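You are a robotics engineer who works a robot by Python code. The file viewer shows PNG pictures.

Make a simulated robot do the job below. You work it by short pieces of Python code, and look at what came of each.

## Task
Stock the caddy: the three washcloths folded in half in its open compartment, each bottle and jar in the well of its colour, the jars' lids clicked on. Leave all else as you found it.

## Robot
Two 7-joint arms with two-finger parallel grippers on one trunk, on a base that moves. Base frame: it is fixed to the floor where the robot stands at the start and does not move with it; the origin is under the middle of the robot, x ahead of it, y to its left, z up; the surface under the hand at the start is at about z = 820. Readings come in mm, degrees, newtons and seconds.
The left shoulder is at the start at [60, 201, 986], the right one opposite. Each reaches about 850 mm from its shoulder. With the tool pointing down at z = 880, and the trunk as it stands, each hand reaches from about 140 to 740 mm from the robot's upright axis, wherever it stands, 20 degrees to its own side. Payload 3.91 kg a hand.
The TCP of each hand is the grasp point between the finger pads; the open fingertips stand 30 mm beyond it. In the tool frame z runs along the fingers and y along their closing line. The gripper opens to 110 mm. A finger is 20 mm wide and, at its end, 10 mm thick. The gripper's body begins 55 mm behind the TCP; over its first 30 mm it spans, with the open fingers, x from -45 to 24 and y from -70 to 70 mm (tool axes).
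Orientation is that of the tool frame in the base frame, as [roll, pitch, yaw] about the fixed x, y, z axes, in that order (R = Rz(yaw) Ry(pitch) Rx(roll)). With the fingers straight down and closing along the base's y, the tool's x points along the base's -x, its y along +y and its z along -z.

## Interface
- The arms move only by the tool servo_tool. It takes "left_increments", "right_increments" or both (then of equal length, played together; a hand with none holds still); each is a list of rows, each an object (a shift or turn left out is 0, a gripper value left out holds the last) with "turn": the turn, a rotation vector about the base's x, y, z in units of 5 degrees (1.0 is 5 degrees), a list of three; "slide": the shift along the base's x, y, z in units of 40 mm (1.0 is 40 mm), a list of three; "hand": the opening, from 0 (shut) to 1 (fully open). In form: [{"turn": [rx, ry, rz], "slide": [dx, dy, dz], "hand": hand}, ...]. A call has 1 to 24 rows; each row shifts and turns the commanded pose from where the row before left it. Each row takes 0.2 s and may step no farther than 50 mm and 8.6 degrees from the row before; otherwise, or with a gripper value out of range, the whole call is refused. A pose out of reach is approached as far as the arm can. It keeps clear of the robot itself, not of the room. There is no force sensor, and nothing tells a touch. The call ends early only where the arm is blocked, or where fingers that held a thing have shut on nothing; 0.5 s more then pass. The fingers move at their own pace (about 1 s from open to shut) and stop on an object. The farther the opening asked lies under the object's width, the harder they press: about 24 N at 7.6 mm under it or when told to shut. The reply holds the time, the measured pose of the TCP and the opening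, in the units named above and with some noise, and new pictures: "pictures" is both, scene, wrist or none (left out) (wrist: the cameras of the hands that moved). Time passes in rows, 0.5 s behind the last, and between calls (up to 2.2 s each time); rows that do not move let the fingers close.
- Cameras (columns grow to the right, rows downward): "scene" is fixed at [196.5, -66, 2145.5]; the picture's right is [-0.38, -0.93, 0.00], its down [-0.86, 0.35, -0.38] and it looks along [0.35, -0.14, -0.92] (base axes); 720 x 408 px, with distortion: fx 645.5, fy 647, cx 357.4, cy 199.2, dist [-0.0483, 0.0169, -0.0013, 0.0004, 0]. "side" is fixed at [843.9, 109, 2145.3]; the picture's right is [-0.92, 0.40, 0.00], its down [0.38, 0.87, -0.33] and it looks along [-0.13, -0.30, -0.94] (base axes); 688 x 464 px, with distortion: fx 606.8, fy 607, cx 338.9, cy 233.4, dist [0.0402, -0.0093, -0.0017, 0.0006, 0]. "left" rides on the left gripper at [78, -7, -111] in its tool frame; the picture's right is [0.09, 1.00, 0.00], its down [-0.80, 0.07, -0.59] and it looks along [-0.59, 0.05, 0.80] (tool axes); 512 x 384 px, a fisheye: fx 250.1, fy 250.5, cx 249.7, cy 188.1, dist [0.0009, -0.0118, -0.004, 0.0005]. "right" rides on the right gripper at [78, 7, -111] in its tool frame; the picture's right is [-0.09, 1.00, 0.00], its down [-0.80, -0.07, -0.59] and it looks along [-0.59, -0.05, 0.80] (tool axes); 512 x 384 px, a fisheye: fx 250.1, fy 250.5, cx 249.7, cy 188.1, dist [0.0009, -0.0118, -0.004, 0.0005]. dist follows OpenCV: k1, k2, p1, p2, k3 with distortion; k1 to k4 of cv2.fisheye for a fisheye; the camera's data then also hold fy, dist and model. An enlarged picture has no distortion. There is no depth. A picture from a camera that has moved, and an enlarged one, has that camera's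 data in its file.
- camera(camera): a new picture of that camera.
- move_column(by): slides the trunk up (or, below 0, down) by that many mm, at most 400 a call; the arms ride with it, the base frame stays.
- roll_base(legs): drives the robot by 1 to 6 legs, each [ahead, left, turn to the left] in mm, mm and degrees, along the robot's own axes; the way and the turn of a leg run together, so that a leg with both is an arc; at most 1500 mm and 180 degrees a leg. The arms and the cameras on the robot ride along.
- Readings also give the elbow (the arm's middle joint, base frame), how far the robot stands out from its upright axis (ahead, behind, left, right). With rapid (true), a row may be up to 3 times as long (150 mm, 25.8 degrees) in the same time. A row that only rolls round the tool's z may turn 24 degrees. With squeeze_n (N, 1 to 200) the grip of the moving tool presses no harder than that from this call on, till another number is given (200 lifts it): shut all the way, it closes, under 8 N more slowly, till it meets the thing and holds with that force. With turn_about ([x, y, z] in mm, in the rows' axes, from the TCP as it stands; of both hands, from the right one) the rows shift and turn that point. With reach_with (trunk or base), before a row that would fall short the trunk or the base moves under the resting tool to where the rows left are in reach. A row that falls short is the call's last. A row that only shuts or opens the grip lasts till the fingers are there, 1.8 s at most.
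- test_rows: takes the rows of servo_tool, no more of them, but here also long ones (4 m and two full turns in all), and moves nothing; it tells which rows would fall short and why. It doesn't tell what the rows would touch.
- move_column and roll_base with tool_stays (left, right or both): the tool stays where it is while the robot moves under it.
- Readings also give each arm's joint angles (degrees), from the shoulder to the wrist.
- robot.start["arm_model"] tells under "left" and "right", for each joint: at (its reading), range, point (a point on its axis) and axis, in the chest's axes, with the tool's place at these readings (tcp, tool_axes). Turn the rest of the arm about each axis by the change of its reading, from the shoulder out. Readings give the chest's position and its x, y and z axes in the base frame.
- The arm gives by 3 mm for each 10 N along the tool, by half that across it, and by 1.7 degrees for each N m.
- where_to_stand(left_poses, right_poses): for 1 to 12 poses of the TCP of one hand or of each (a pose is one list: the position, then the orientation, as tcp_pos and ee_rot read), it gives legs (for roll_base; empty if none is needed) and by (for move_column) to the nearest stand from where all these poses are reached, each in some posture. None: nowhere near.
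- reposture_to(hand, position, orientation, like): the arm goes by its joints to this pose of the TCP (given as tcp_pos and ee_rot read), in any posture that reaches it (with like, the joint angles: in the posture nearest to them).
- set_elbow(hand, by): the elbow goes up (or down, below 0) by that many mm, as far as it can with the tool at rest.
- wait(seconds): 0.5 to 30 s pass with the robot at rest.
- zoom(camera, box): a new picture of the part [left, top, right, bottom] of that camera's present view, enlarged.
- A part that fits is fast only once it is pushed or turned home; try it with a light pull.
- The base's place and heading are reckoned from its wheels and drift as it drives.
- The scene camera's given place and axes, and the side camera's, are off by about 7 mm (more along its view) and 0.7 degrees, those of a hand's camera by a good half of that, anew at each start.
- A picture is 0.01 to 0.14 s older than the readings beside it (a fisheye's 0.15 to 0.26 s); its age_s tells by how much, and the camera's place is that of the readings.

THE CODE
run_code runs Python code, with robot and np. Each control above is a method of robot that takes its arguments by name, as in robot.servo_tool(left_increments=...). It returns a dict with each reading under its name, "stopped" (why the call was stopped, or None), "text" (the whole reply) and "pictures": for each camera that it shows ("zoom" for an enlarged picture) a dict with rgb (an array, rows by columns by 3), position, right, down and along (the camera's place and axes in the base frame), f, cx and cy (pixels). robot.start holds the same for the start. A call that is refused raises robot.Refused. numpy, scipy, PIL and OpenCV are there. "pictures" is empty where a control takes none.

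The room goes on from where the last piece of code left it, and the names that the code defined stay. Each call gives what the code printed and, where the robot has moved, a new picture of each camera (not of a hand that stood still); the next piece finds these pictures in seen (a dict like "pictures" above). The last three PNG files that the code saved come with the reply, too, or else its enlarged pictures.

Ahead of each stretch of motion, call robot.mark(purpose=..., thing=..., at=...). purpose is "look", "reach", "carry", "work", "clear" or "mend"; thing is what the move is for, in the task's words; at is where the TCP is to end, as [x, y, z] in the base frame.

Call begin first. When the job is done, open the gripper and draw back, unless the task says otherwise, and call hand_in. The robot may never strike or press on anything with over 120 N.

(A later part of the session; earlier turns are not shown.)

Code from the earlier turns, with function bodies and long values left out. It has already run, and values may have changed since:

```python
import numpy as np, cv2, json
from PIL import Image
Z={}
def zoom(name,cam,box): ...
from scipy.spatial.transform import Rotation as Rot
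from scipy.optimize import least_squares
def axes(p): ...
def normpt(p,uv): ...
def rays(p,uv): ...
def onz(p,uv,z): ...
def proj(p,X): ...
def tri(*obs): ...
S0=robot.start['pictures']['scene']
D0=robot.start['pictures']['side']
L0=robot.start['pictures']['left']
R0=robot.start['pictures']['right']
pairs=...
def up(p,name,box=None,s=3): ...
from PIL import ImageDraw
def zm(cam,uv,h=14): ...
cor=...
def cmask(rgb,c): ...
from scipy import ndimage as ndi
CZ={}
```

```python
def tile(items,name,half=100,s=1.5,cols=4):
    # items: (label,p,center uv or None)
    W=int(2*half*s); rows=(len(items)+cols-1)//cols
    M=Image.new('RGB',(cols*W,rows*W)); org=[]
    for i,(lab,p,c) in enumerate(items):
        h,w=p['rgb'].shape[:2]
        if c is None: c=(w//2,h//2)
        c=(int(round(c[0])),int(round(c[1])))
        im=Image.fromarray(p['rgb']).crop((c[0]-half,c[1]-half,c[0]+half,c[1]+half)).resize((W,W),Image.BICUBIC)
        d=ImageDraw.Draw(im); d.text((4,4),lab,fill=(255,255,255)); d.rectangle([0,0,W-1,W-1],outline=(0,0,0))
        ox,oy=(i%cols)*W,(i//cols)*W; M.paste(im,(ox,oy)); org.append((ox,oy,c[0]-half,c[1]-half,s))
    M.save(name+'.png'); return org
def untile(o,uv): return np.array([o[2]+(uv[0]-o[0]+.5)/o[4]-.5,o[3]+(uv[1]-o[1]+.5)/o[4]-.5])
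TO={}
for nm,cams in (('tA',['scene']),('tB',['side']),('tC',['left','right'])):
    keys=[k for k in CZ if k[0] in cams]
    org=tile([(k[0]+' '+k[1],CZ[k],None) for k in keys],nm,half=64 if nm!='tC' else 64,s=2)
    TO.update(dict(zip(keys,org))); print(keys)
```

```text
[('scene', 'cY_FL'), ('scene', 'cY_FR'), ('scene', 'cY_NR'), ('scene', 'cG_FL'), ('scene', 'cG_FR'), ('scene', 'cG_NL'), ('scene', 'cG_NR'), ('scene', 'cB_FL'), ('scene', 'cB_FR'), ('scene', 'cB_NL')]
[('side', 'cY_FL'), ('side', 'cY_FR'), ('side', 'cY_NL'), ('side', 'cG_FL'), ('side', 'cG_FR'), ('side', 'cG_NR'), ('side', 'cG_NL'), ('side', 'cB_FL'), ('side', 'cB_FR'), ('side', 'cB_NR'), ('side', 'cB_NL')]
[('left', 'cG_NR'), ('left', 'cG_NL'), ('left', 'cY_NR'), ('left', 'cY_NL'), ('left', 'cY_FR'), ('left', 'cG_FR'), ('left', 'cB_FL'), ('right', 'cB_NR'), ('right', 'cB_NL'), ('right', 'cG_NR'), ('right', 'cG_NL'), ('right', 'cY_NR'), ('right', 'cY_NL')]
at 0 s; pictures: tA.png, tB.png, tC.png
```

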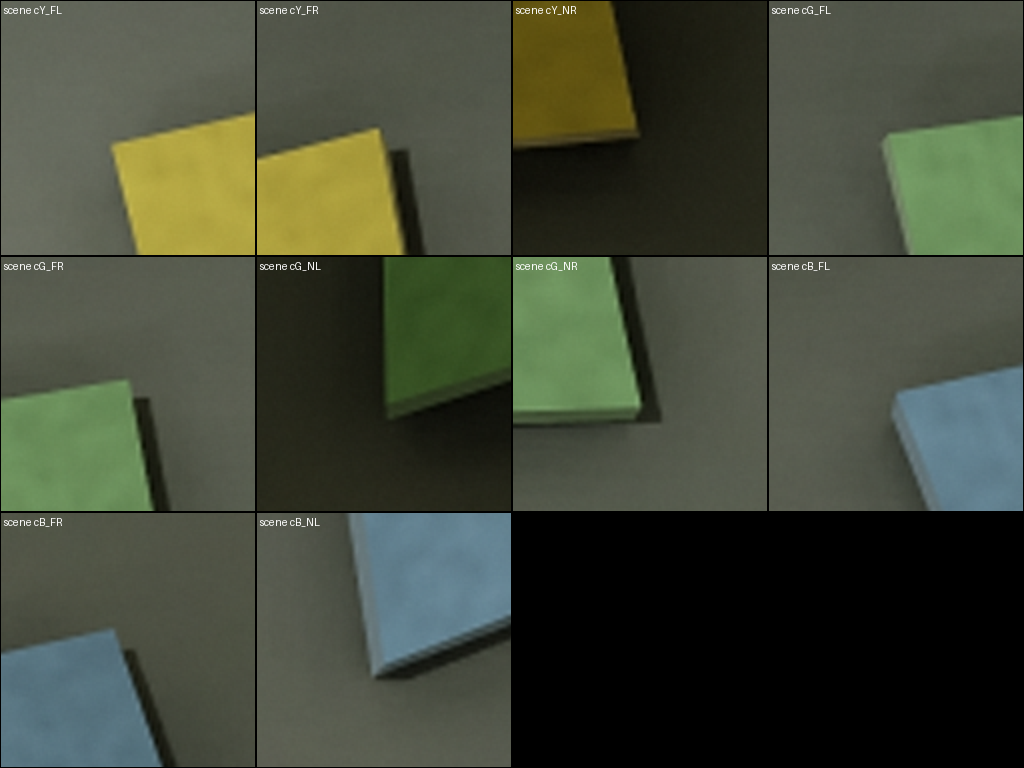

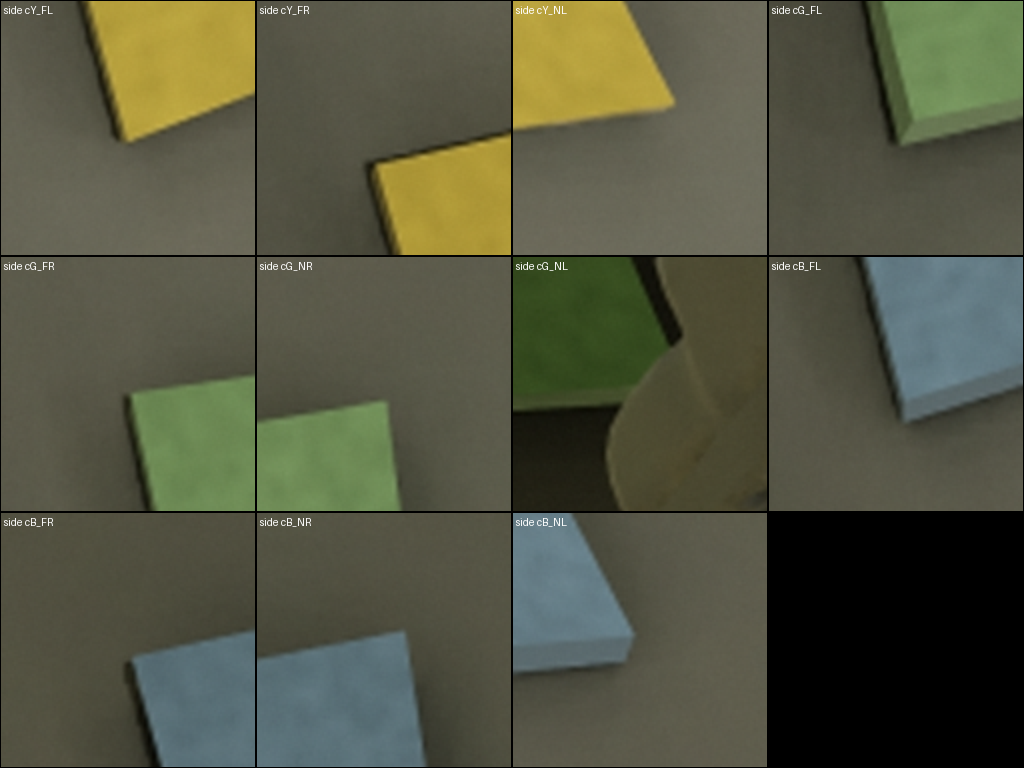

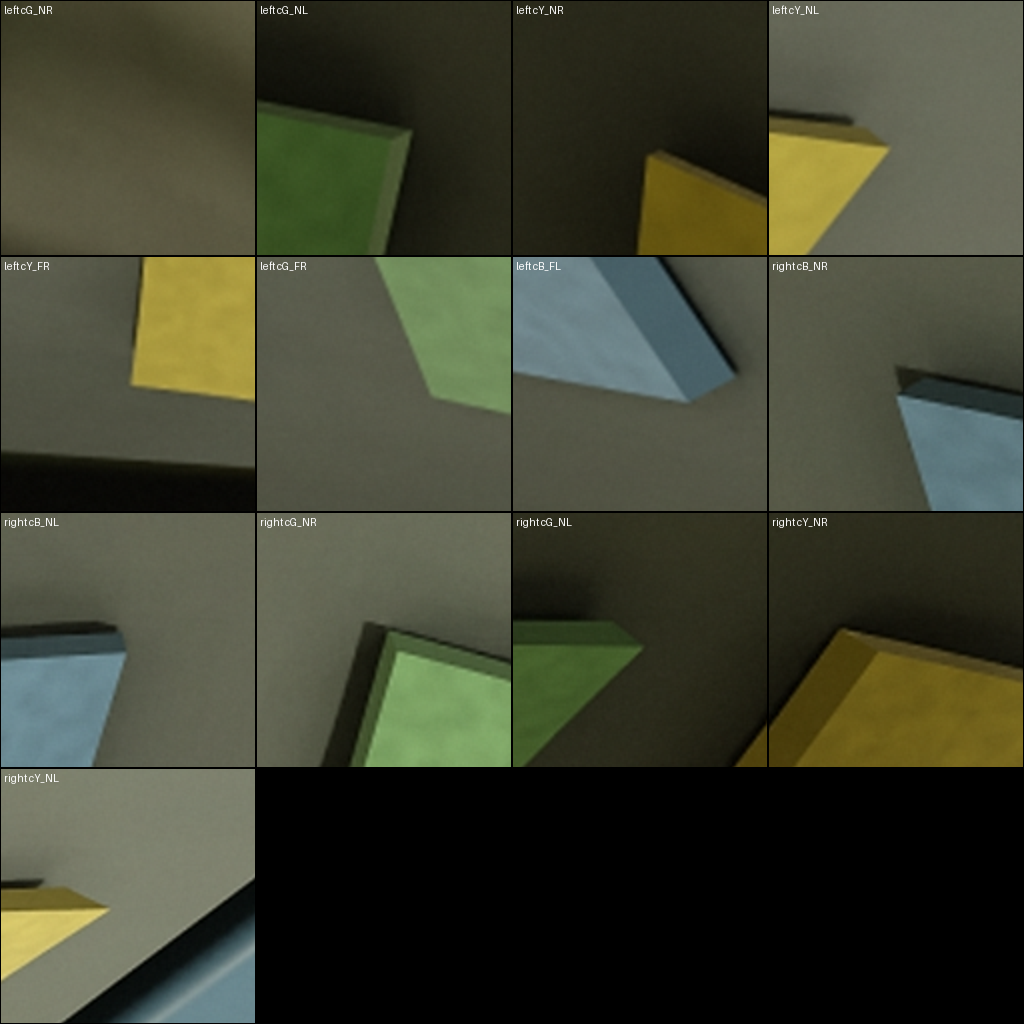

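```python
picks={('scene','cY_FL'):(111,144),('scene','cY_FR'):(379,128),('scene','cY_NR'):(638,128),('scene','cG_FL'):(887,134),('scene','cG_FR'):(129,379),('scene','cG_NL'):(387,406),('scene','cG_NR'):(641,408),('scene','cB_FL'):(897,393),('scene','cB_FR'):(114,628),('scene','cB_NL'):(381,668),
('side','cY_FL'):(127,141),('side','cY_FR'):(374,164),('side','cY_NL'):(676,104),('side','cG_FL'):(914,122),('side','cG_FR'):(131,394),('side','cG_NR'):(387,401),('side','cB_FL'):(905,401),('side','cB_FR'):(132,657),('side','cB_NR'):(405,631),('side','cB_NL'):(634,633),
('left','cG_NL'):(393,139),('left','cY_NR'):(647,157),('left','cY_NL'):(890,147),('left','cY_FR'):(131,386),('left','cG_FR'):(432,396),('left','cB_FL'):(690,402),('right','cB_NR'):(898,394),('right','cB_NL'):(126,652),('right','cG_NR'):(398,651),('right','cG_NL'):(644,646),('right','cY_NR'):(878,652),('right','cY_NL'):(110,908)}
OBS=[]  # (cam, stand, pos, axes, normpt, pointname, sigma_rad)
def addobs(cam,p,uv,name,sig_px=1.0,stand=0,floor=0.0006):
    n=normpt(p,uv)[0]; d=np.r_[n,1.]; d/=np.linalg.norm(d)
    s=np.hypot(sig_px/p['f'],floor if cam in('left','right') else 0.00025)
    OBS.append(dict(cam=cam,stand=stand,pos=np.array(p['position'],float),A=axes(p),d=d,name=name,s=s))
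for k,uv in picks.items(): addobs(k[0],CZ[k],untile(TO[k],uv),k[1],1.0,floor=0.001)
for k,((a,u),(b,v)) in pairs.items():
    if k[0]=='c' and k[2]=='_': continue
    addobs('scene',Z[a],u,k,1.0); addobs('side',Z[b],v,k,1.0)
FZ={}
for cam,pts in (('left',[(162,145),(342,162)]),('right',[(153,168),(335,155)])):
    for i,uv in enumerate(pts): FZ[cam,i]=zm(cam,uv,22)
forg=tile([(str(k),FZ[k],None) for k in FZ],'fing',half=256,s=1,cols=2)
def toolT(r,h):
    return np.array(r[h+'_tcp_pos'],float),Rot.from_euler('xyz',r[h+'_ee_rot'],degrees=True).as_matrix()
for (cam,i),p in FZ.items():
    t,Rm=toolT(robot.start,cam)
    sg=-1 if i==0 else 1
    print(cam,i,[proj(p,t+Rm@np.array([x,sg*y,30.])) for x,y in((10,55),(-10,55),(10,65))])
```

```text
left 0 [array([288. , 196.6]), array([317.3, 414.4]), array([159.4, 186.3])]
left 1 [array([177.2, 167.7]), array([110.1, 370.5]), array([295.9, 177.3])]
right 0 [array([372. , 128.9]), array([438.9, 329.7]), array([254.2, 138.4])]
right 1 [array([239.2, 122.2]), array([211. , 338.1]), array([367. , 111.9])]
at 0 s; pictures: fing.png
```

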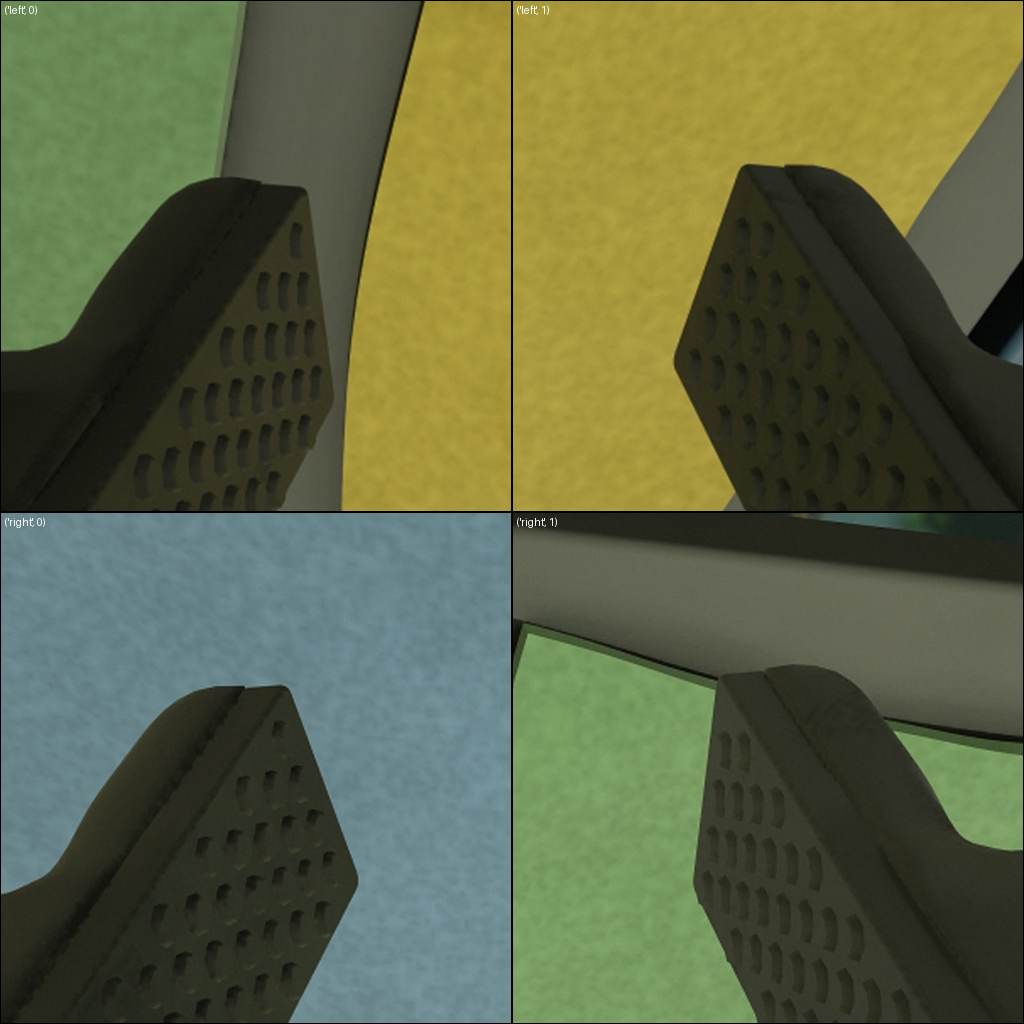

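```python
TOBS=[]
def addtool(cam,p,r,uv,pt):
    t,Rm=toolT(r,cam); n=normpt(p,uv)[0]; d=np.r_[n,1.]; d/=np.linalg.norm(d)
    TOBS.append(dict(cam=cam,pos=Rm.T@(np.array(p['position'])-t),A=Rm.T@axes(p),d=d,pt=np.array(pt,float)))
for (cam,i),uvs in {('left',0):[(307,185),(335,400)],('left',1):[(231,163),(161,362)],('right',0):[(287,172),(359,369)],('right',1):[(208,162),(180,371)]}.items():
    sg=-1 if i==0 else 1
    addtool(cam,FZ[cam,i],robot.start,uvs[0],(10,sg*55,30)); addtool(cam,FZ[cam,i],robot.start,uvs[1],(-10,sg*55,30))
CAMS=['scene','side','left','right']
GROUPS={'clothtop':[k for k in ['cY_FL','cY_FR','cY_NR','cY_NL','cG_FL','cG_FR','cG_NL','cG_NR','cB_FL','cB_FR','cB_NL','cB_NR']],
 'deck':['purple','blue','green','orange','red','black','yellow','pink','cad_FR','cad_NR'],'rim':['comp_FL','comp_NL','comp_FR','comp_NR']}
GSIG={'clothtop':0.8,'deck':0.2,'rim':0.3}
CAL={c:np.zeros(6) for c in CAMS}; STAND={0:np.zeros(3)}; PT={}; GZ={}
STPRI={}
EXTRA=[]
def standT(s,X):
    # told frame at stand -> world
    a=np.radians(s[2]); Rz=Rot.from_euler('z',a).as_matrix(); return Rz@X+np.r_[s[:2],0]
def ba(verbose=True):
    global CAL,PT,GZ,STAND
    names=sorted({o['name'] for o in OBS})
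    for n in names:
        if n not in PT:
            os_=[o for o in OBS if o['name']==n]; o=os_[0]; d=o['A']@o['d']; PT[n]=o['pos']+d*(850-o['pos'][2])/d[2]
    sts=sorted({o['stand'] for o in OBS}-{0})
    for s in sts: STAND.setdefault(s,np.zeros(3))
    gs=list(GROUPS)
    x0=np.r_[np.concatenate([CAL[c] for c in CAMS]),[GZ.get(g,850) for g in gs],0,0,0,np.concatenate([STAND[s] for s in sts]) if sts else [],np.concatenate([PT[n] for n in names])]
    ni={n:i for i,n in enumerate(names)}
    def unpack(x):
        cal={c:x[6*i:6*i+6] for i,c in enumerate(CAMS)}; k=24
        gz=dict(zip(gs,x[k:k+len(gs)])); k+=len(gs); f=x[k:k+3]; k+=3
        st={0:np.zeros(3)}
        for s in sts: st[s]=x[k:k+3]; k+=3
        return cal,gz,f,st,x[k:].reshape(-1,3)
    ci=np.array([CAMS.index(o['cam']) for o in OBS]); pos=np.array([o['pos'] for o in OBS]); A=np.array([o['A'] for o in OBS]); D=np.array([o['d'] for o in OBS]); sg=np.array([o['s'] for o in OBS]); pi=np.array([ni[o['name']] for o in OBS])
    allst=[0]+sts; si=np.array([allst.index(o['stand']) if o['cam'] in('left','right') else 0 for o in OBS])
    def res(x,detail=False):
        cal,gz,f,st,P=unpack(x)
        Rc=np.array([Rot.from_rotvec(np.radians(cal[c][3:])).as_matrix() for c in CAMS]); tc=np.array([cal[c][:3] for c in CAMS])
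        Rs=np.array([Rot.from_euler('z',st[s][2],degrees=True).as_matrix() for s in allst]); ts=np.array([np.r_[st[s][:2],0] for s in allst])
        X=np.einsum('nji,nj->ni',Rs[si],P[pi]-ts[si])
        c=np.einsum('nji,nj->ni',A,X-pos)-tc[ci]; c=np.einsum('nji,nj->ni',Rc[ci],c); dist=np.linalg.norm(c,axis=1); e=c/dist[:,None]-D
        if detail: return np.linalg.norm(e,axis=1)*dist,np.linalg.norm(e,axis=1)/sg
        r=[(e/sg[:,None]).ravel()]
        for o in TOBS:
            i=CAMS.index(o['cam']); pt=o['pt']+np.array([np.sign(o['pt'][0])*f[0],np.sign(o['pt'][1])*f[1],f[2]])
            c=Rc[i].T@(o['A'].T@(pt-o['pos'])-tc[i]); r.append((c/np.linalg.norm(c)-o['d'])/0.0015)
        r.append(f/np.array([0.5,0.3,0.4]))
        for c in CAMS:
            s=(np.array([5,5,9,.5,.5,.5]) if c in('scene','side') else np.array([2.5,2.5,4,.3,.3,.3])); r.append(cal[c]/s)
        for s in sts: r.append(st[s]/np.array([15,15,1.5]))
        for g in gs: r.append(np.array([(P[ni[n]][2]-gz[g])/GSIG[g] for n in GROUPS[g] if n in ni]))
        for fn in EXTRA: r.append(np.atleast_1d(fn({n:P[ni[n]] for n in names},gz)))
        r.append((P[:,2]-850)/300)
        return np.concatenate(r)
    sol=least_squares(res,x0,loss='soft_l1',f_scale=2,x_scale='jac',max_nfev=60)
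    cal,GZ,f,STAND,P=unpack(sol.x); CAL=cal; PT.update({n:P[ni[n]] for n in names})
    cov=np.linalg.pinv(sol.jac.T@sol.jac); sd=np.sqrt(np.diag(cov))
    if verbose:
        with np.printoptions(precision=2):
            print('cost',sol.cost,'fing',f)
            for i,c in enumerate(CAMS): print(c,cal[c],sd[6*i:6*i+6])
            print({g:(round(GZ[g],1),round(sd[24+i],1)) for i,g in enumerate(gs)},STAND)
        mm,z=res(sol.x,True)
        print([(OBS[i]['cam'],OBS[i]['name'],round(mm[i],1),round(z[i],1)) for i in np.argsort(-z)[:8]])
    return dict(zip(names,sd[-3*len(names):].reshape(-1,3)))
SD=ba()
for n in PT: print(n,PT[n],SD[n])
```

```text
cost 16.02600548822756 fing [-0.44  0.14 -0.09]
scene [ 0.78  1.62 -6.49 -0.17  0.9   0.  ] [3.27 3.9  2.14 0.17 0.14 0.09]
side [-1.51 -2.47 -1.17 -0.14  0.11 -0.06] [3.67 2.77 2.48 0.11 0.15 0.1 ]
left [-2.38  0.49  3.72  0.04 -0.17 -0.07] [0.39 0.63 0.96 0.2  0.12 0.08]
right [ 4.72 -3.53  5.93  0.11 -0.01 -0.04] [0.31 0.64 0.96 0.21 0.09 0.08]
{'clothtop': (np.float64(822.6), np.float64(1.2)), 'deck': (np.float64(849.0), np.float64(1.6)), 'rim': (np.float64(865.0), np.float64(1.9))} {0: array([0., 0., 0.])}
[('scene', 'cG_FL', np.float64(0.5), np.float64(1.2)), ('side', 'cG_FL', np.float64(0.4), np.float64(1.1)), ('side', 'comp_FL', np.float64(0.9), np.float64(1.0)), ('scene', 'comp_FL', np.float64(0.8), np.float64(1.0)), ('side', 'jarY', np.float64(0.5), np.float64(0.7)), ('scene', 'jarY', np.float64(0.5), np.float64(0.7)), ('side', 'bGreen', np.float64(0.6), np.float64(0.6)), ('side', 'bRed', np.float64(0.5), np.float64(0.6))]
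bBlue [ 950.6 -165.6  923.9] [1.9 1.1 2.7]
bGreen [ 889.1 -419.1  923.5] [1.7 1.4 2.7]
bOrange [ 914.8 -279.7  924.5] [1.8 1.2 2.6]
bPurple [977.  -38.4 923.2] [2.  1.1 2.8]
bRed [958.  -95.  924.6] [1.9 1.1 2.7]
black [ 730.4 -288.1  849. ] [1.3 0.9 1.6]
blue [ 813.  -305.5  849. ] [1.5 1.  1.6]
cB_FL [ 614.2 -430.   822.5] [1.1 0.8 1.4]
cB_FR [ 563.1 -674.5  822.7] [1.2 1.2 1.4]
cB_NL [ 367.1 -375.5  822.6] [0.8 0.4 1.3]
cB_NR [ 316.  -619.7  822.5] [1.  1.  1.4]
cG_FL [ 676.  -163.8  823.7] [1.2 0.6 1.5]
cG_FR [ 612.7 -404.9  822.5] [1.1 0.7 1.4]
cG_NL [433.  -96.3 823. ] [0.8 0.4 1.3]
cG_NR [ 369.5 -337.6  822.4] [0.8 0.4 1.3]
cY_FL [728.  121.8 822.2] [1.4 0.9 1.5]
cY_FR [ 681.1 -123.9  822.6] [1.2 0.6 1.3]
cY_NL [480.2 172.  822.7] [0.9 0.9 1.4]
cY_NR [432.9 -73.9 822.5] [0.8 0.4 1.3]
cad_FR [ 818.7 -517.2  849. ] [1.6 1.3 1.6]
cad_NR [ 639.5 -479.   849. ] [1.3 1.  1.6]
comp_FL [948.6  93.4 865. ] [1.9 1.2 1.9]
comp_FR [ 886.7 -197.2  865. ] [1.7 1.1 1.9]
comp_NL [768.7 131.7 865. ] [1.5 1.1 1.9]
comp_NR [ 706.8 -158.6  865. ] [1.3 0.8 1.9]
green [ 796.8 -381.8  849. ] [1.5 1.1 1.6]
jarK [ 701.2 -649.5  870.8] [1.4 1.6 2.5]
jarP [ 686.8 -716.5  875.1] [1.5 1.8 2.5]
jarY [ 725.9 -544.7  871.3] [1.4 1.4 2.4]
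lidK [ 644.1 -550.4  830.2] [1.3 1.3 2.4]
lidP [ 630.2 -618.9  831.2] [1.3 1.5 2.5]
lidY [ 616.6 -694.1  831. ] [1.4 1.7 2.6]
orange [ 780.5 -458.4  849. ] [1.5 1.2 1.6]
pink [ 698.4 -440.8  849. ] [1.3 1.  1.6]
purple [ 829. -229.  849.] [1.5 1.  1.6]
red [ 746.7 -211.6  849. ] [1.4 0.9 1.6]
yellow [ 714.4 -364.5  849. ] [1.3 1.  1.6]
at 0 s; pictures: none, as the robot has not moved
```

```python
def fix(p,cam,stand=0):
    q=dict(p); A=axes(p); c=CAL[cam]; pos=np.array(p['position'])+A@c[:3]; A=A@Rot.from_rotvec(np.radians(c[3:])).as_matrix()
    if cam in('left','right') and stand!=0:
        s=STAND[stand]; Rz=Rot.from_euler('z',s[2],degrees=True).as_matrix(); pos=Rz@pos+np.r_[s[:2],0]; A=Rz@A
    q['position']=pos; q['right'],q['down'],q['along']=A.T; return q
e=PT['comp_FL']-PT['cad_FR']; e2=PT['comp_NL']-PT['cad_NR']; e=e+e2
TH=np.degrees(np.arctan2(-e[0],e[1])); print(TH)
RT=Rot.from_euler('z',TH,degrees=True).as_matrix()
def toT(X): return np.asarray(X)@RT
def frT(X): return np.asarray(X,float)@RT.T
for n in PT: print(n,toT(PT[n]))
S=fix(S0,'scene');Dd=fix(D0,'side');Lc=fix(L0,'left');Rc_=fix(R0,'right')
print('table corners',toT(onz(S,[(151,122),(527,65),(606,300),(174,381)],819)))
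print('table corners side',toT(onz(Dd,[(184,91),(416,51),(521,415)],819)))
print('blue table',toT(onz(S,[(150,123),(168,380),(0,402)],819)))
rf=fix(Z['r_full'],'right')
print('legs feet', toT(onz(Rc_,[(583/3,172/3),(1000/3,195/3)],0)))
for z in (150,200,250,300):
    print(z,'base',onz(rf,[(282,140),(295,163),(330,162),(370,150),(379,122),(285,60),(300,10)],z)[:,:2].tolist().__repr__()[:0],onz(rf,[(282,140),(295,163),(330,162),(370,150),(379,122)],z)[:,:2].round().tolist(), onz(Dd,[(480,265),(503,250),(520,370),(545,383),(630,350)],z)[:,:2].round().tolist())
print(robot.where_to_stand(left_poses=[list(frT([970,160,910]))+[180,0,180+TH],list(frT([540,250,850]))+[180,0,180+TH]],right_poses=[list(frT([970,-220,910]))+[180,0,180+TH]])['text'])
```

```text
-11.975647906801763
bBlue [964.3  35.2 923.9]
bGreen [ 956.7 -225.5  923.5]
bOrange [952.9 -83.8 924.5]
bPurple [963.7 165.1 923.2]
bRed [956.9 105.9 924.6]
black [ 774.3 -130.3  849. ]
blue [ 858.6 -130.1  849. ]
cB_FL [ 690.  -293.2  822.5]
cB_FR [ 690.8 -542.9  822.7]
cB_NL [ 437.  -291.2  822.6]
cB_NR [ 437.7 -540.6  822.5]
cG_FL [695.3 -20.  823.7]
cG_FR [ 683.3 -268.9  822.5]
cG_NL [443.6  -4.3 823. ]
cG_NR [ 431.5 -253.6  822.4]
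cY_FL [686.8 270.2 822.2]
cY_FR [692.   20.2 822.6]
cY_NL [434.  267.9 822.7]
cY_NR [438.9  17.5 822.5]
cad_FR [ 908.2 -336.   849. ]
cad_NR [ 725.  -335.9  849. ]
comp_FL [908.6 288.2 865. ]
comp_FR [908.4  -8.9 865. ]
comp_NL [724.6 288.3 865. ]
comp_NR [724.3  -8.5 865. ]
green [ 858.7 -208.2  849. ]
jarK [ 820.7 -489.9  870.8]
jarP [ 820.5 -558.4  875.1]
jarY [ 823.1 -382.2  871.3]
lidK [ 744.3 -404.8  830.2]
lidP [ 744.9 -474.6  831.2]
lidY [ 747.2 -551.1  831. ]
orange [ 858.7 -286.5  849. ]
pink [ 774.6 -286.3  849. ]
purple [858.5 -52.  849. ]
red [774.4 -52.1 849. ]
yellow [ 774.5 -208.4  849. ]
table corners [[1012.5  299.   819. ]
 [1011.9 -617.8  819. ]
 [ 415.1 -620.   819. ]
 [ 413.2  291.8  819. ]]
table corners side [[1013.7 -614.4  819. ]
 [ 416.1 -613.   819. ]
 [ 417.6  301.3  819. ]]
blue table [[1010.3  301.5  819. ]
 [ 417.2  303.5  819. ]
 [ 431.5  638.8  819. ]]
legs feet [[ 446.9 -572.5    0. ]
 [ 396.5   45.     0. ]]
150 base  [[106.0, -235.0], [221.0, -147.0], [237.0, 77.0], [199.0, 305.0], [81.0, 300.0]] [[170.0, -225.0], [73.0, -241.0], [218.0, 137.0], [165.0, 204.0], [-138.0, 221.0]]
200 base  [[112.0, -243.0], [222.0, -160.0], [236.0, 52.0], [200.0, 269.0], [88.0, 264.0]] [[187.0, -217.0], [92.0, -232.0], [233.0, 136.0], [182.0, 201.0], [-114.0, 218.0]]
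250 base  [[118.0, -252.0], [222.0, -173.0], [236.0, 27.0], [202.0, 233.0], [96.0, 228.0]] [[204.0, -208.0], [111.0, -224.0], [249.0, 135.0], [199.0, 199.0], [-89.0, 215.0]]
300 base  [[124.0, -260.0], [222.0, -186.0], [235.0, 3.0], [203.0, 196.0], [104.0, 192.0]] [[221.0, -200.0], [131.0, -215.0], [265.0, 135.0], [216.0, 197.0], [-64.0, 212.0]]
legs: [[375.0, -225.0, 0.0]]
by: 100.0
at 0 s; pictures: scene, side
```

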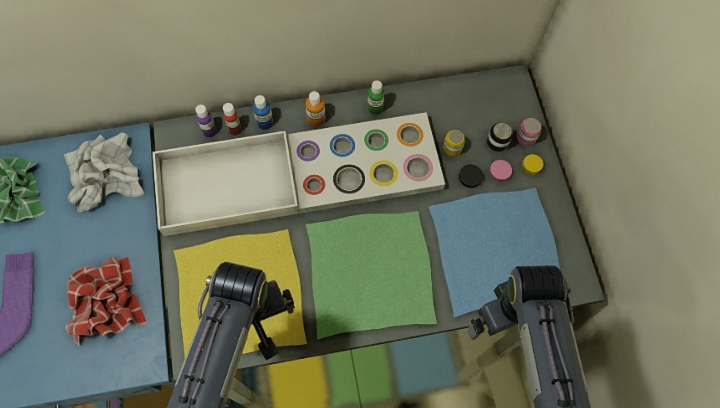

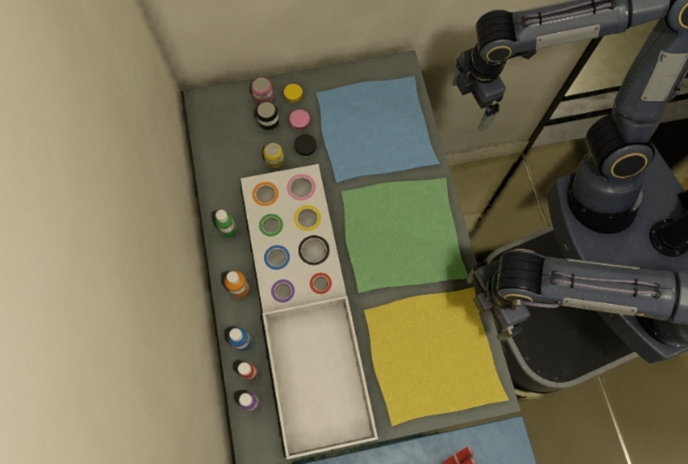

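```python
zoom('d_chest','side',[530,110,688,380]);
zoom('r_chest','right',[300,0,480,60]);
zoom('r_legs','right',[90,20,490,170]);
```

```text
d_chest {'position': array([ 843.9,  109. , 2145.3]), 'right': array([-0.9,  0.4,  0. ]), 'down': array([ 0.4,  0.9, -0.3]), 'along': array([-0.1, -0.3, -0.9]), 'f': 1037.3, 'cx': 93.1, 'cy': 209.2, 'age_s': 0.05, 'rgb': (459, 688, 3)}
r_chest {'position': array([ 226.7, -406.8, 1131.2]), 'right': array([0.1, 1. , 0. ]), 'down': array([ 0.8, -0.1,  0.6]), 'along': array([ 0.6, -0.1, -0.8]), 'f': 266.6, 'cx': -60.1, 'cy': 571.7, 'age_s': 0.169, 'rgb': (512, 512, 3)}
r_legs {'position': array([ 226.7, -406.8, 1131.2]), 'right': array([0.1, 1. , 0. ]), 'down': array([ 0.8, -0.1,  0.6]), 'along': array([ 0.6, -0.1, -0.8]), 'f': 166.1, 'cx': 155.5, 'cy': 356.1, 'age_s': 0.169, 'rgb': (512, 512, 3)}
at 0 s; pictures: d_chest.png, r_chest.png, r_legs.png
```

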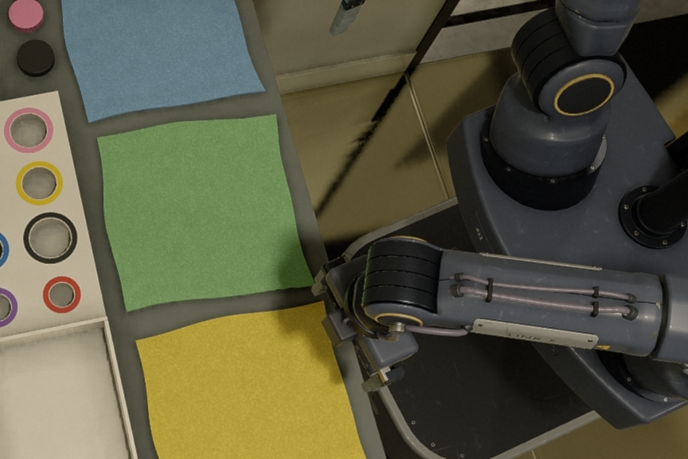

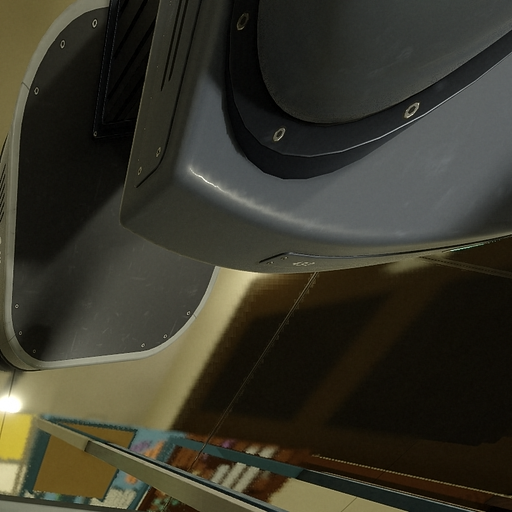

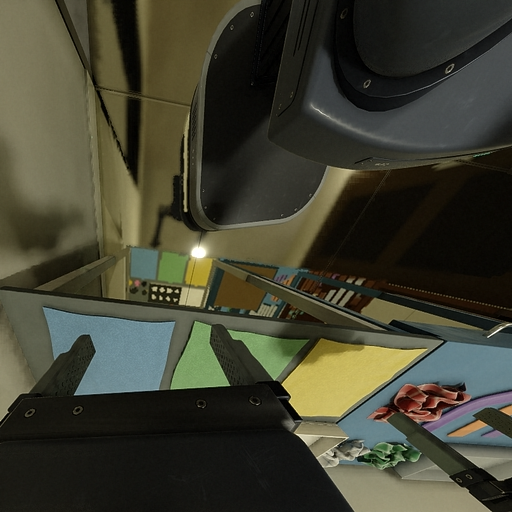

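```python
dc=fix(Z['d_chest'],'side'); rc=fix(Z['r_chest'],'right'); rl=fix(Z['r_legs'],'right')
print('logo',tri((dc,(479,234)),(rc,(302,263))))
print('corner low',tri((dc,(447,141)),(rc,(120,221))))
print('corner top',tri((dc,(462,117)),(rc,(180,170))))
# wall foot
print('right wall foot',toT(onz(rl,[(99,180),(102,240),(90,90)],0)), toT(onz(dc,[(282,95),(400,73)],0)))
print('leg R',toT(onz(rl,[(118,257)],0)), 'leg L', toT(onz(rl,[(228,266),(222,262)],0)))
for uv in [(40,293),(60,297),(345,322),(380,332)]:
    o,d=rays(rl,uv); o=toT(o); d=toT(d[0]); print(uv,[ (o+d*(u-o[0])/d[0]) for u in (440,470)])
print('back wall/table', toT(onz(fix(Z['s_bott'],'scene'),[(0,227),(340,174),(719,117)],819)), toT(onz(fix(Z['d_wells'],'side'),[(62,60),(112,400)],819)), toT(onz(fix(Z['d_jars'],'side'),[(0,91),(500,3)],819)))
```

```text
logo (array([176.1, -77.8, 775.4]), [0.3, 0.3])
corner low (array([ 127.4, -226.7,  736.8]), [0.0, 0.0])
corner top (array([ 130.7, -230.5,  818.8]), [0.9, 0.9])
right wall foot [[ 130.4 -634.9    0. ]
 [ 364.6 -637.     0. ]
 [-112.1 -650.     0. ]] [[ 174.5 -627.     0. ]
 [-105.3 -626.6    0. ]]
leg R [[ 436.1 -550.     0. ]] leg L [[404.7 105.2   0. ]
 [388.6  62.    0. ]]
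(40, 293) [array([ 440. , -587.4,  744.7]), array([ 470. , -641.5,  659.5])]
(60, 297) [array([ 440. , -539.9,  755. ]), array([ 470. , -583.3,  672.1])]
(345, 322) [array([440. , 209.1, 689.4]), array([470. , 333.6, 591.8])]
(380, 332) [array([440. , 260.5, 737.6]), array([470. , 396.5, 650.9])]
back wall/table [[1013.7  219.2  819. ]
 [1014.9  -16.2  819. ]
 [1014.6 -285.6  819. ]] [[1020.7 -377.9  819. ]
 [1018.6  -73.3  819. ]] [[ 970.4 -615.7  819. ]
 [ 649.8 -616.3  819. ]]
at 0 s; pictures: none, as the robot has not moved
```

```python
def ori(yaw,fwd=0,side=0):
    # table frame; yaw = direction of tool x (camera side); fingers lean towards +u by fwd, towards +v by side
    R=Rot.from_euler('xyz',[180,0,yaw],degrees=True)
    return (Rot.from_euler('x',side,degrees=True)*Rot.from_euler('y',-fwd,degrees=True)*R).as_matrix()
def tcp_from_tip(tip,R): return np.array(tip,float)-30*R[:,2]
KP=[('left',(890,245,960),ori(90,20)),('right',(890,35,960),ori(90,20)),
('left',(563,-312,819),ori(90)),('right',(563,-522,819),ori(90)),('left',(563,250,819),ori(90)),('right',(563,40,819),ori(90)),
('left',(975,165,880),ori(180,30)),('left',(975,35,930),ori(180,30)),('right',(965,-84,930),ori(180,30)),('left',(965,-84,930),ori(180,30)),('right',(970,-225,930),ori(180,30)),
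('left',(870,-130,930),ori(180,30)),('right',(821,-558,900),ori(90,0,-15)),('right',(774,-130,900),ori(90)),('right',(747,-551,822),ori(90,0,0))]
def dists(u,v,hd,dz):
    Rz=Rot.from_euler('z',hd,degrees=True).as_matrix(); out=[]
    for h,tip,R in KP:
        sh=Rz@np.array([60,201 if h=='left' else -201,0])+np.array([u,v,986+dz])
        out.append(np.linalg.norm(np.array(tip)-235*R[:,2]-sh))
    return np.array(out).round()
for u,v,hd in [(215,-90,0),(215,-90,6),(215,-90,12),(220,-70,3),(220,-110,3),(230,-80,3)]:
    print(u,v,hd,dists(u,v,hd,120))
r=robot.test_rows(left_increments=[{'slide':[1,0,0]}],right_increments=[{'slide':[1,0,0],'turn':[0,0,-20]}]); print(r)
```

```text
215 -90 0 [556. 631. 514. 373. 324. 442. 585. 588. 609. 605. 582. 536. 584. 525. 541.]
215 -90 6 [576. 609. 531. 362. 341. 423. 606. 610. 587. 627. 561. 557. 567. 503. 527.]
215 -90 12 [596. 588. 546. 354. 360. 403. 628. 632. 566. 649. 540. 578. 553. 482. 515.]
220 -70 3 [557. 606. 536. 376. 320. 414. 589. 597. 587. 618. 564. 551. 578. 504. 540.]
220 -110 3 [566. 627. 504. 351. 337. 445. 593. 592. 601. 605. 569. 533. 564. 516. 520.]
230 -80 3 [549. 602. 523. 362. 315. 415. 580. 586. 581. 606. 555. 538. 565. 497. 526.]
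{'stopped': None, 'text': 'every row is in reach', 'every row is in reach': '', 'pictures': {}}
at 0 s; pictures: scene, side
```

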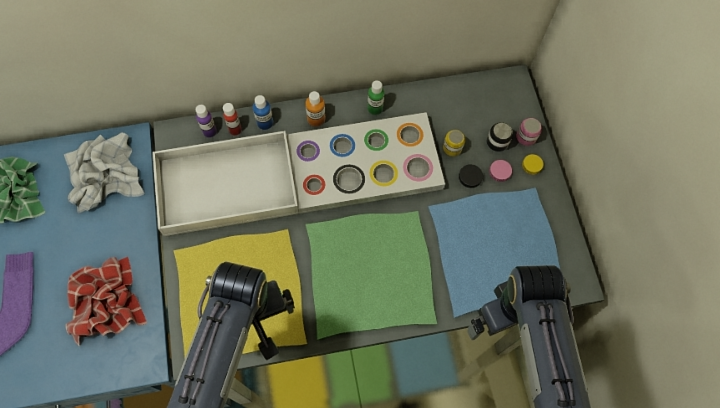

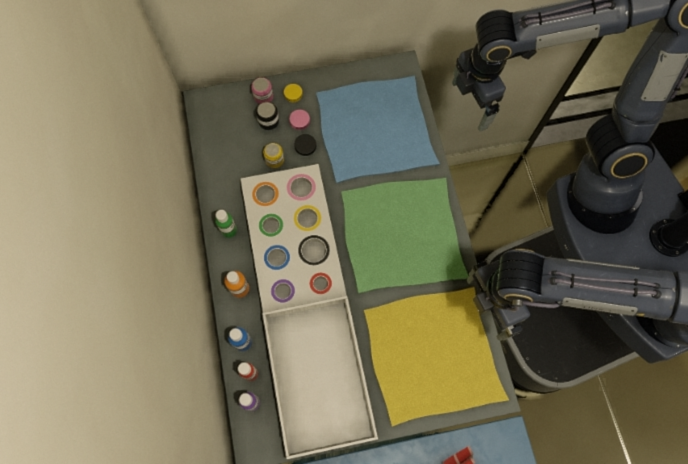

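```python
def zat(cam,X,size,base=None):
    # enlarged picture about a world point; size = half extent in mm
    b=base if base is not None else fix(robot.start['pictures'][cam],cam)
    uv=proj(b,X); h=size*b['f']/np.linalg.norm(X-b['position'])
    return zm(cam,uv,max(h,8))
def circ_fit(P):
    P=np.asarray(P)[:,:2]; A=np.c_[2*P,np.ones(len(P))]; s=np.linalg.lstsq(A,(P**2).sum(1),rcond=None)[0]; x=np.r_[s[:2],np.sqrt(s[2]+s[:2]@s[:2])]
    x=least_squares(lambda x:np.linalg.norm(P-x[:2],axis=1)-x[2],x,loss='cauchy',f_scale=0.2).x
    e=np.linalg.norm(P-x[:2],axis=1)-x[2]
    return x,np.median(abs(e))
def radial_edge(q,C,r0,r1,angs=None,ret=False):
    angs=np.radians(np.arange(0,360,4)) if angs is None else np.radians(angs)
    rr=np.arange(r0,r1,0.05); img=cv2.GaussianBlur(q['rgb'].astype(np.float32),(0,0),1.0); pts=[]
    h,w=img.shape[:2]
    for a in angs:
        X=np.c_[C[0]+rr*np.cos(a),C[1]+rr*np.sin(a),np.full(len(rr),C[2])]; uv=proj(q,X)
        if uv.min()<1 or uv[:,0].max()>w-2 or uv[:,1].max()>h-2: continue
        s=np.stack([ndi.map_coordinates(img[...,c],[uv[:,1],uv[:,0]],order=1) for c in range(3)],1)
        g=np.linalg.norm(ndi.gaussian_filter1d(s,3,axis=0,order=1),axis=1); i=np.argmax(g[3:-3])+3; pts.append(X[i])
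    x,e=circ_fit(pts)
    return (x,e,np.array(pts)) if ret else (x,e)
RING={'purple':24,'blue':26.5,'green':25.5,'orange':28,'red':23,'black':33,'yellow':29,'pink':31}
WZ={}
for n,r in RING.items():
    for cam in('scene','side'):
        p=zat(cam,PT[n],38); WZ[cam,n]=p; q=fix(p,cam)
        x,e=radial_edge(q,PT[n],r-3,r+3); xi,ei=radial_edge(q,np.r_[x[:2],849],x[2]-9.5,x[2]-5)
        with np.printoptions(precision=2): print(n,cam,toT(np.r_[x[:2],849]),round(x[2],2),round(e,2),'inner',round(xi[2],2),round(ei,2))
        RING[n]=x[2]
        OBS[:]=[o for o in OBS if not(o['name']==n and o['cam']==cam)]
        addobs(cam,p,proj(q,np.r_[x[:2],849]),n,0.5)
JZ={}
for n in ['jarY','jarK','jarP','lidY','lidK','lidP','bPurple','bRed','bBlue','bOrange','bGreen']:
    for cam in('scene','side'):
        X=PT[n].copy(); X[2]=(X[2]+819)/2; JZ[cam,n]=zat(cam,X,48)
_=tile([(c+n,JZ[c,n],None) for c in('scene','side') for n in('jarY','jarK','jarP')],'jars',half=205,s=1.2,cols=3)
_=tile([(c+n,JZ[c,n],None) for c in('scene','side') for n in('lidY','lidK','lidP')],'lids',half=205,s=1.2,cols=3)
_=tile([(c+n,JZ[c,n],None) for c in('scene','side') for n in('bPurple','bRed','bBlue','bOrange','bGreen')],'bots',half=205,s=.8,cols=5)
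```

```text
purple scene [858.36 -51.9  849.  ] 26.13 0.03 inner 18.05 0.15
purple side [858.7  -52.22 849.  ] 26.18 0.03 inner 18.19 0.12
blue scene [ 858.52 -130.07  849.  ] 29.1 0.03 inner 21.47 0.03
blue side [ 858.74 -130.31  849.  ] 29.09 0.03 inner 21.23 0.15
green scene [ 858.66 -208.1   849.  ] 27.59 0.04 inner 19.93 0.03
green side [ 858.86 -208.56  849.  ] 27.66 0.03 inner 19.74 0.17
orange scene [ 858.68 -286.27  849.  ] 30.57 0.03 inner 22.61 0.16
orange side [ 858.79 -286.6   849.  ] 30.6 0.03 inner 22.74 0.17
red scene [774.24 -52.01 849.  ] 24.63 0.03 inner 16.99 0.03
red side [774.46 -52.32 849.  ] 24.68 0.03 inner 16.75 0.16
black scene [ 774.35 -130.26  849.  ] 35.59 0.03 inner 27.97 0.04
black side [ 774.45 -130.45  849.  ] 35.59 0.05 inner 28.03 0.03
yellow scene [ 774.51 -208.38  849.  ] 31.6 0.03 inner 23.49 0.12
yellow side [ 774.57 -208.56  849.  ] 31.58 0.03 inner 23.59 0.13
pink scene [ 774.68 -286.4   849.  ] 33.57 0.03 inner 25.02 0.07
pink side [ 774.66 -286.58  849.  ] 33.57 0.05 inner 25.1 0.07
at 0 s; pictures: jars.png, lids.png, bots.png
```

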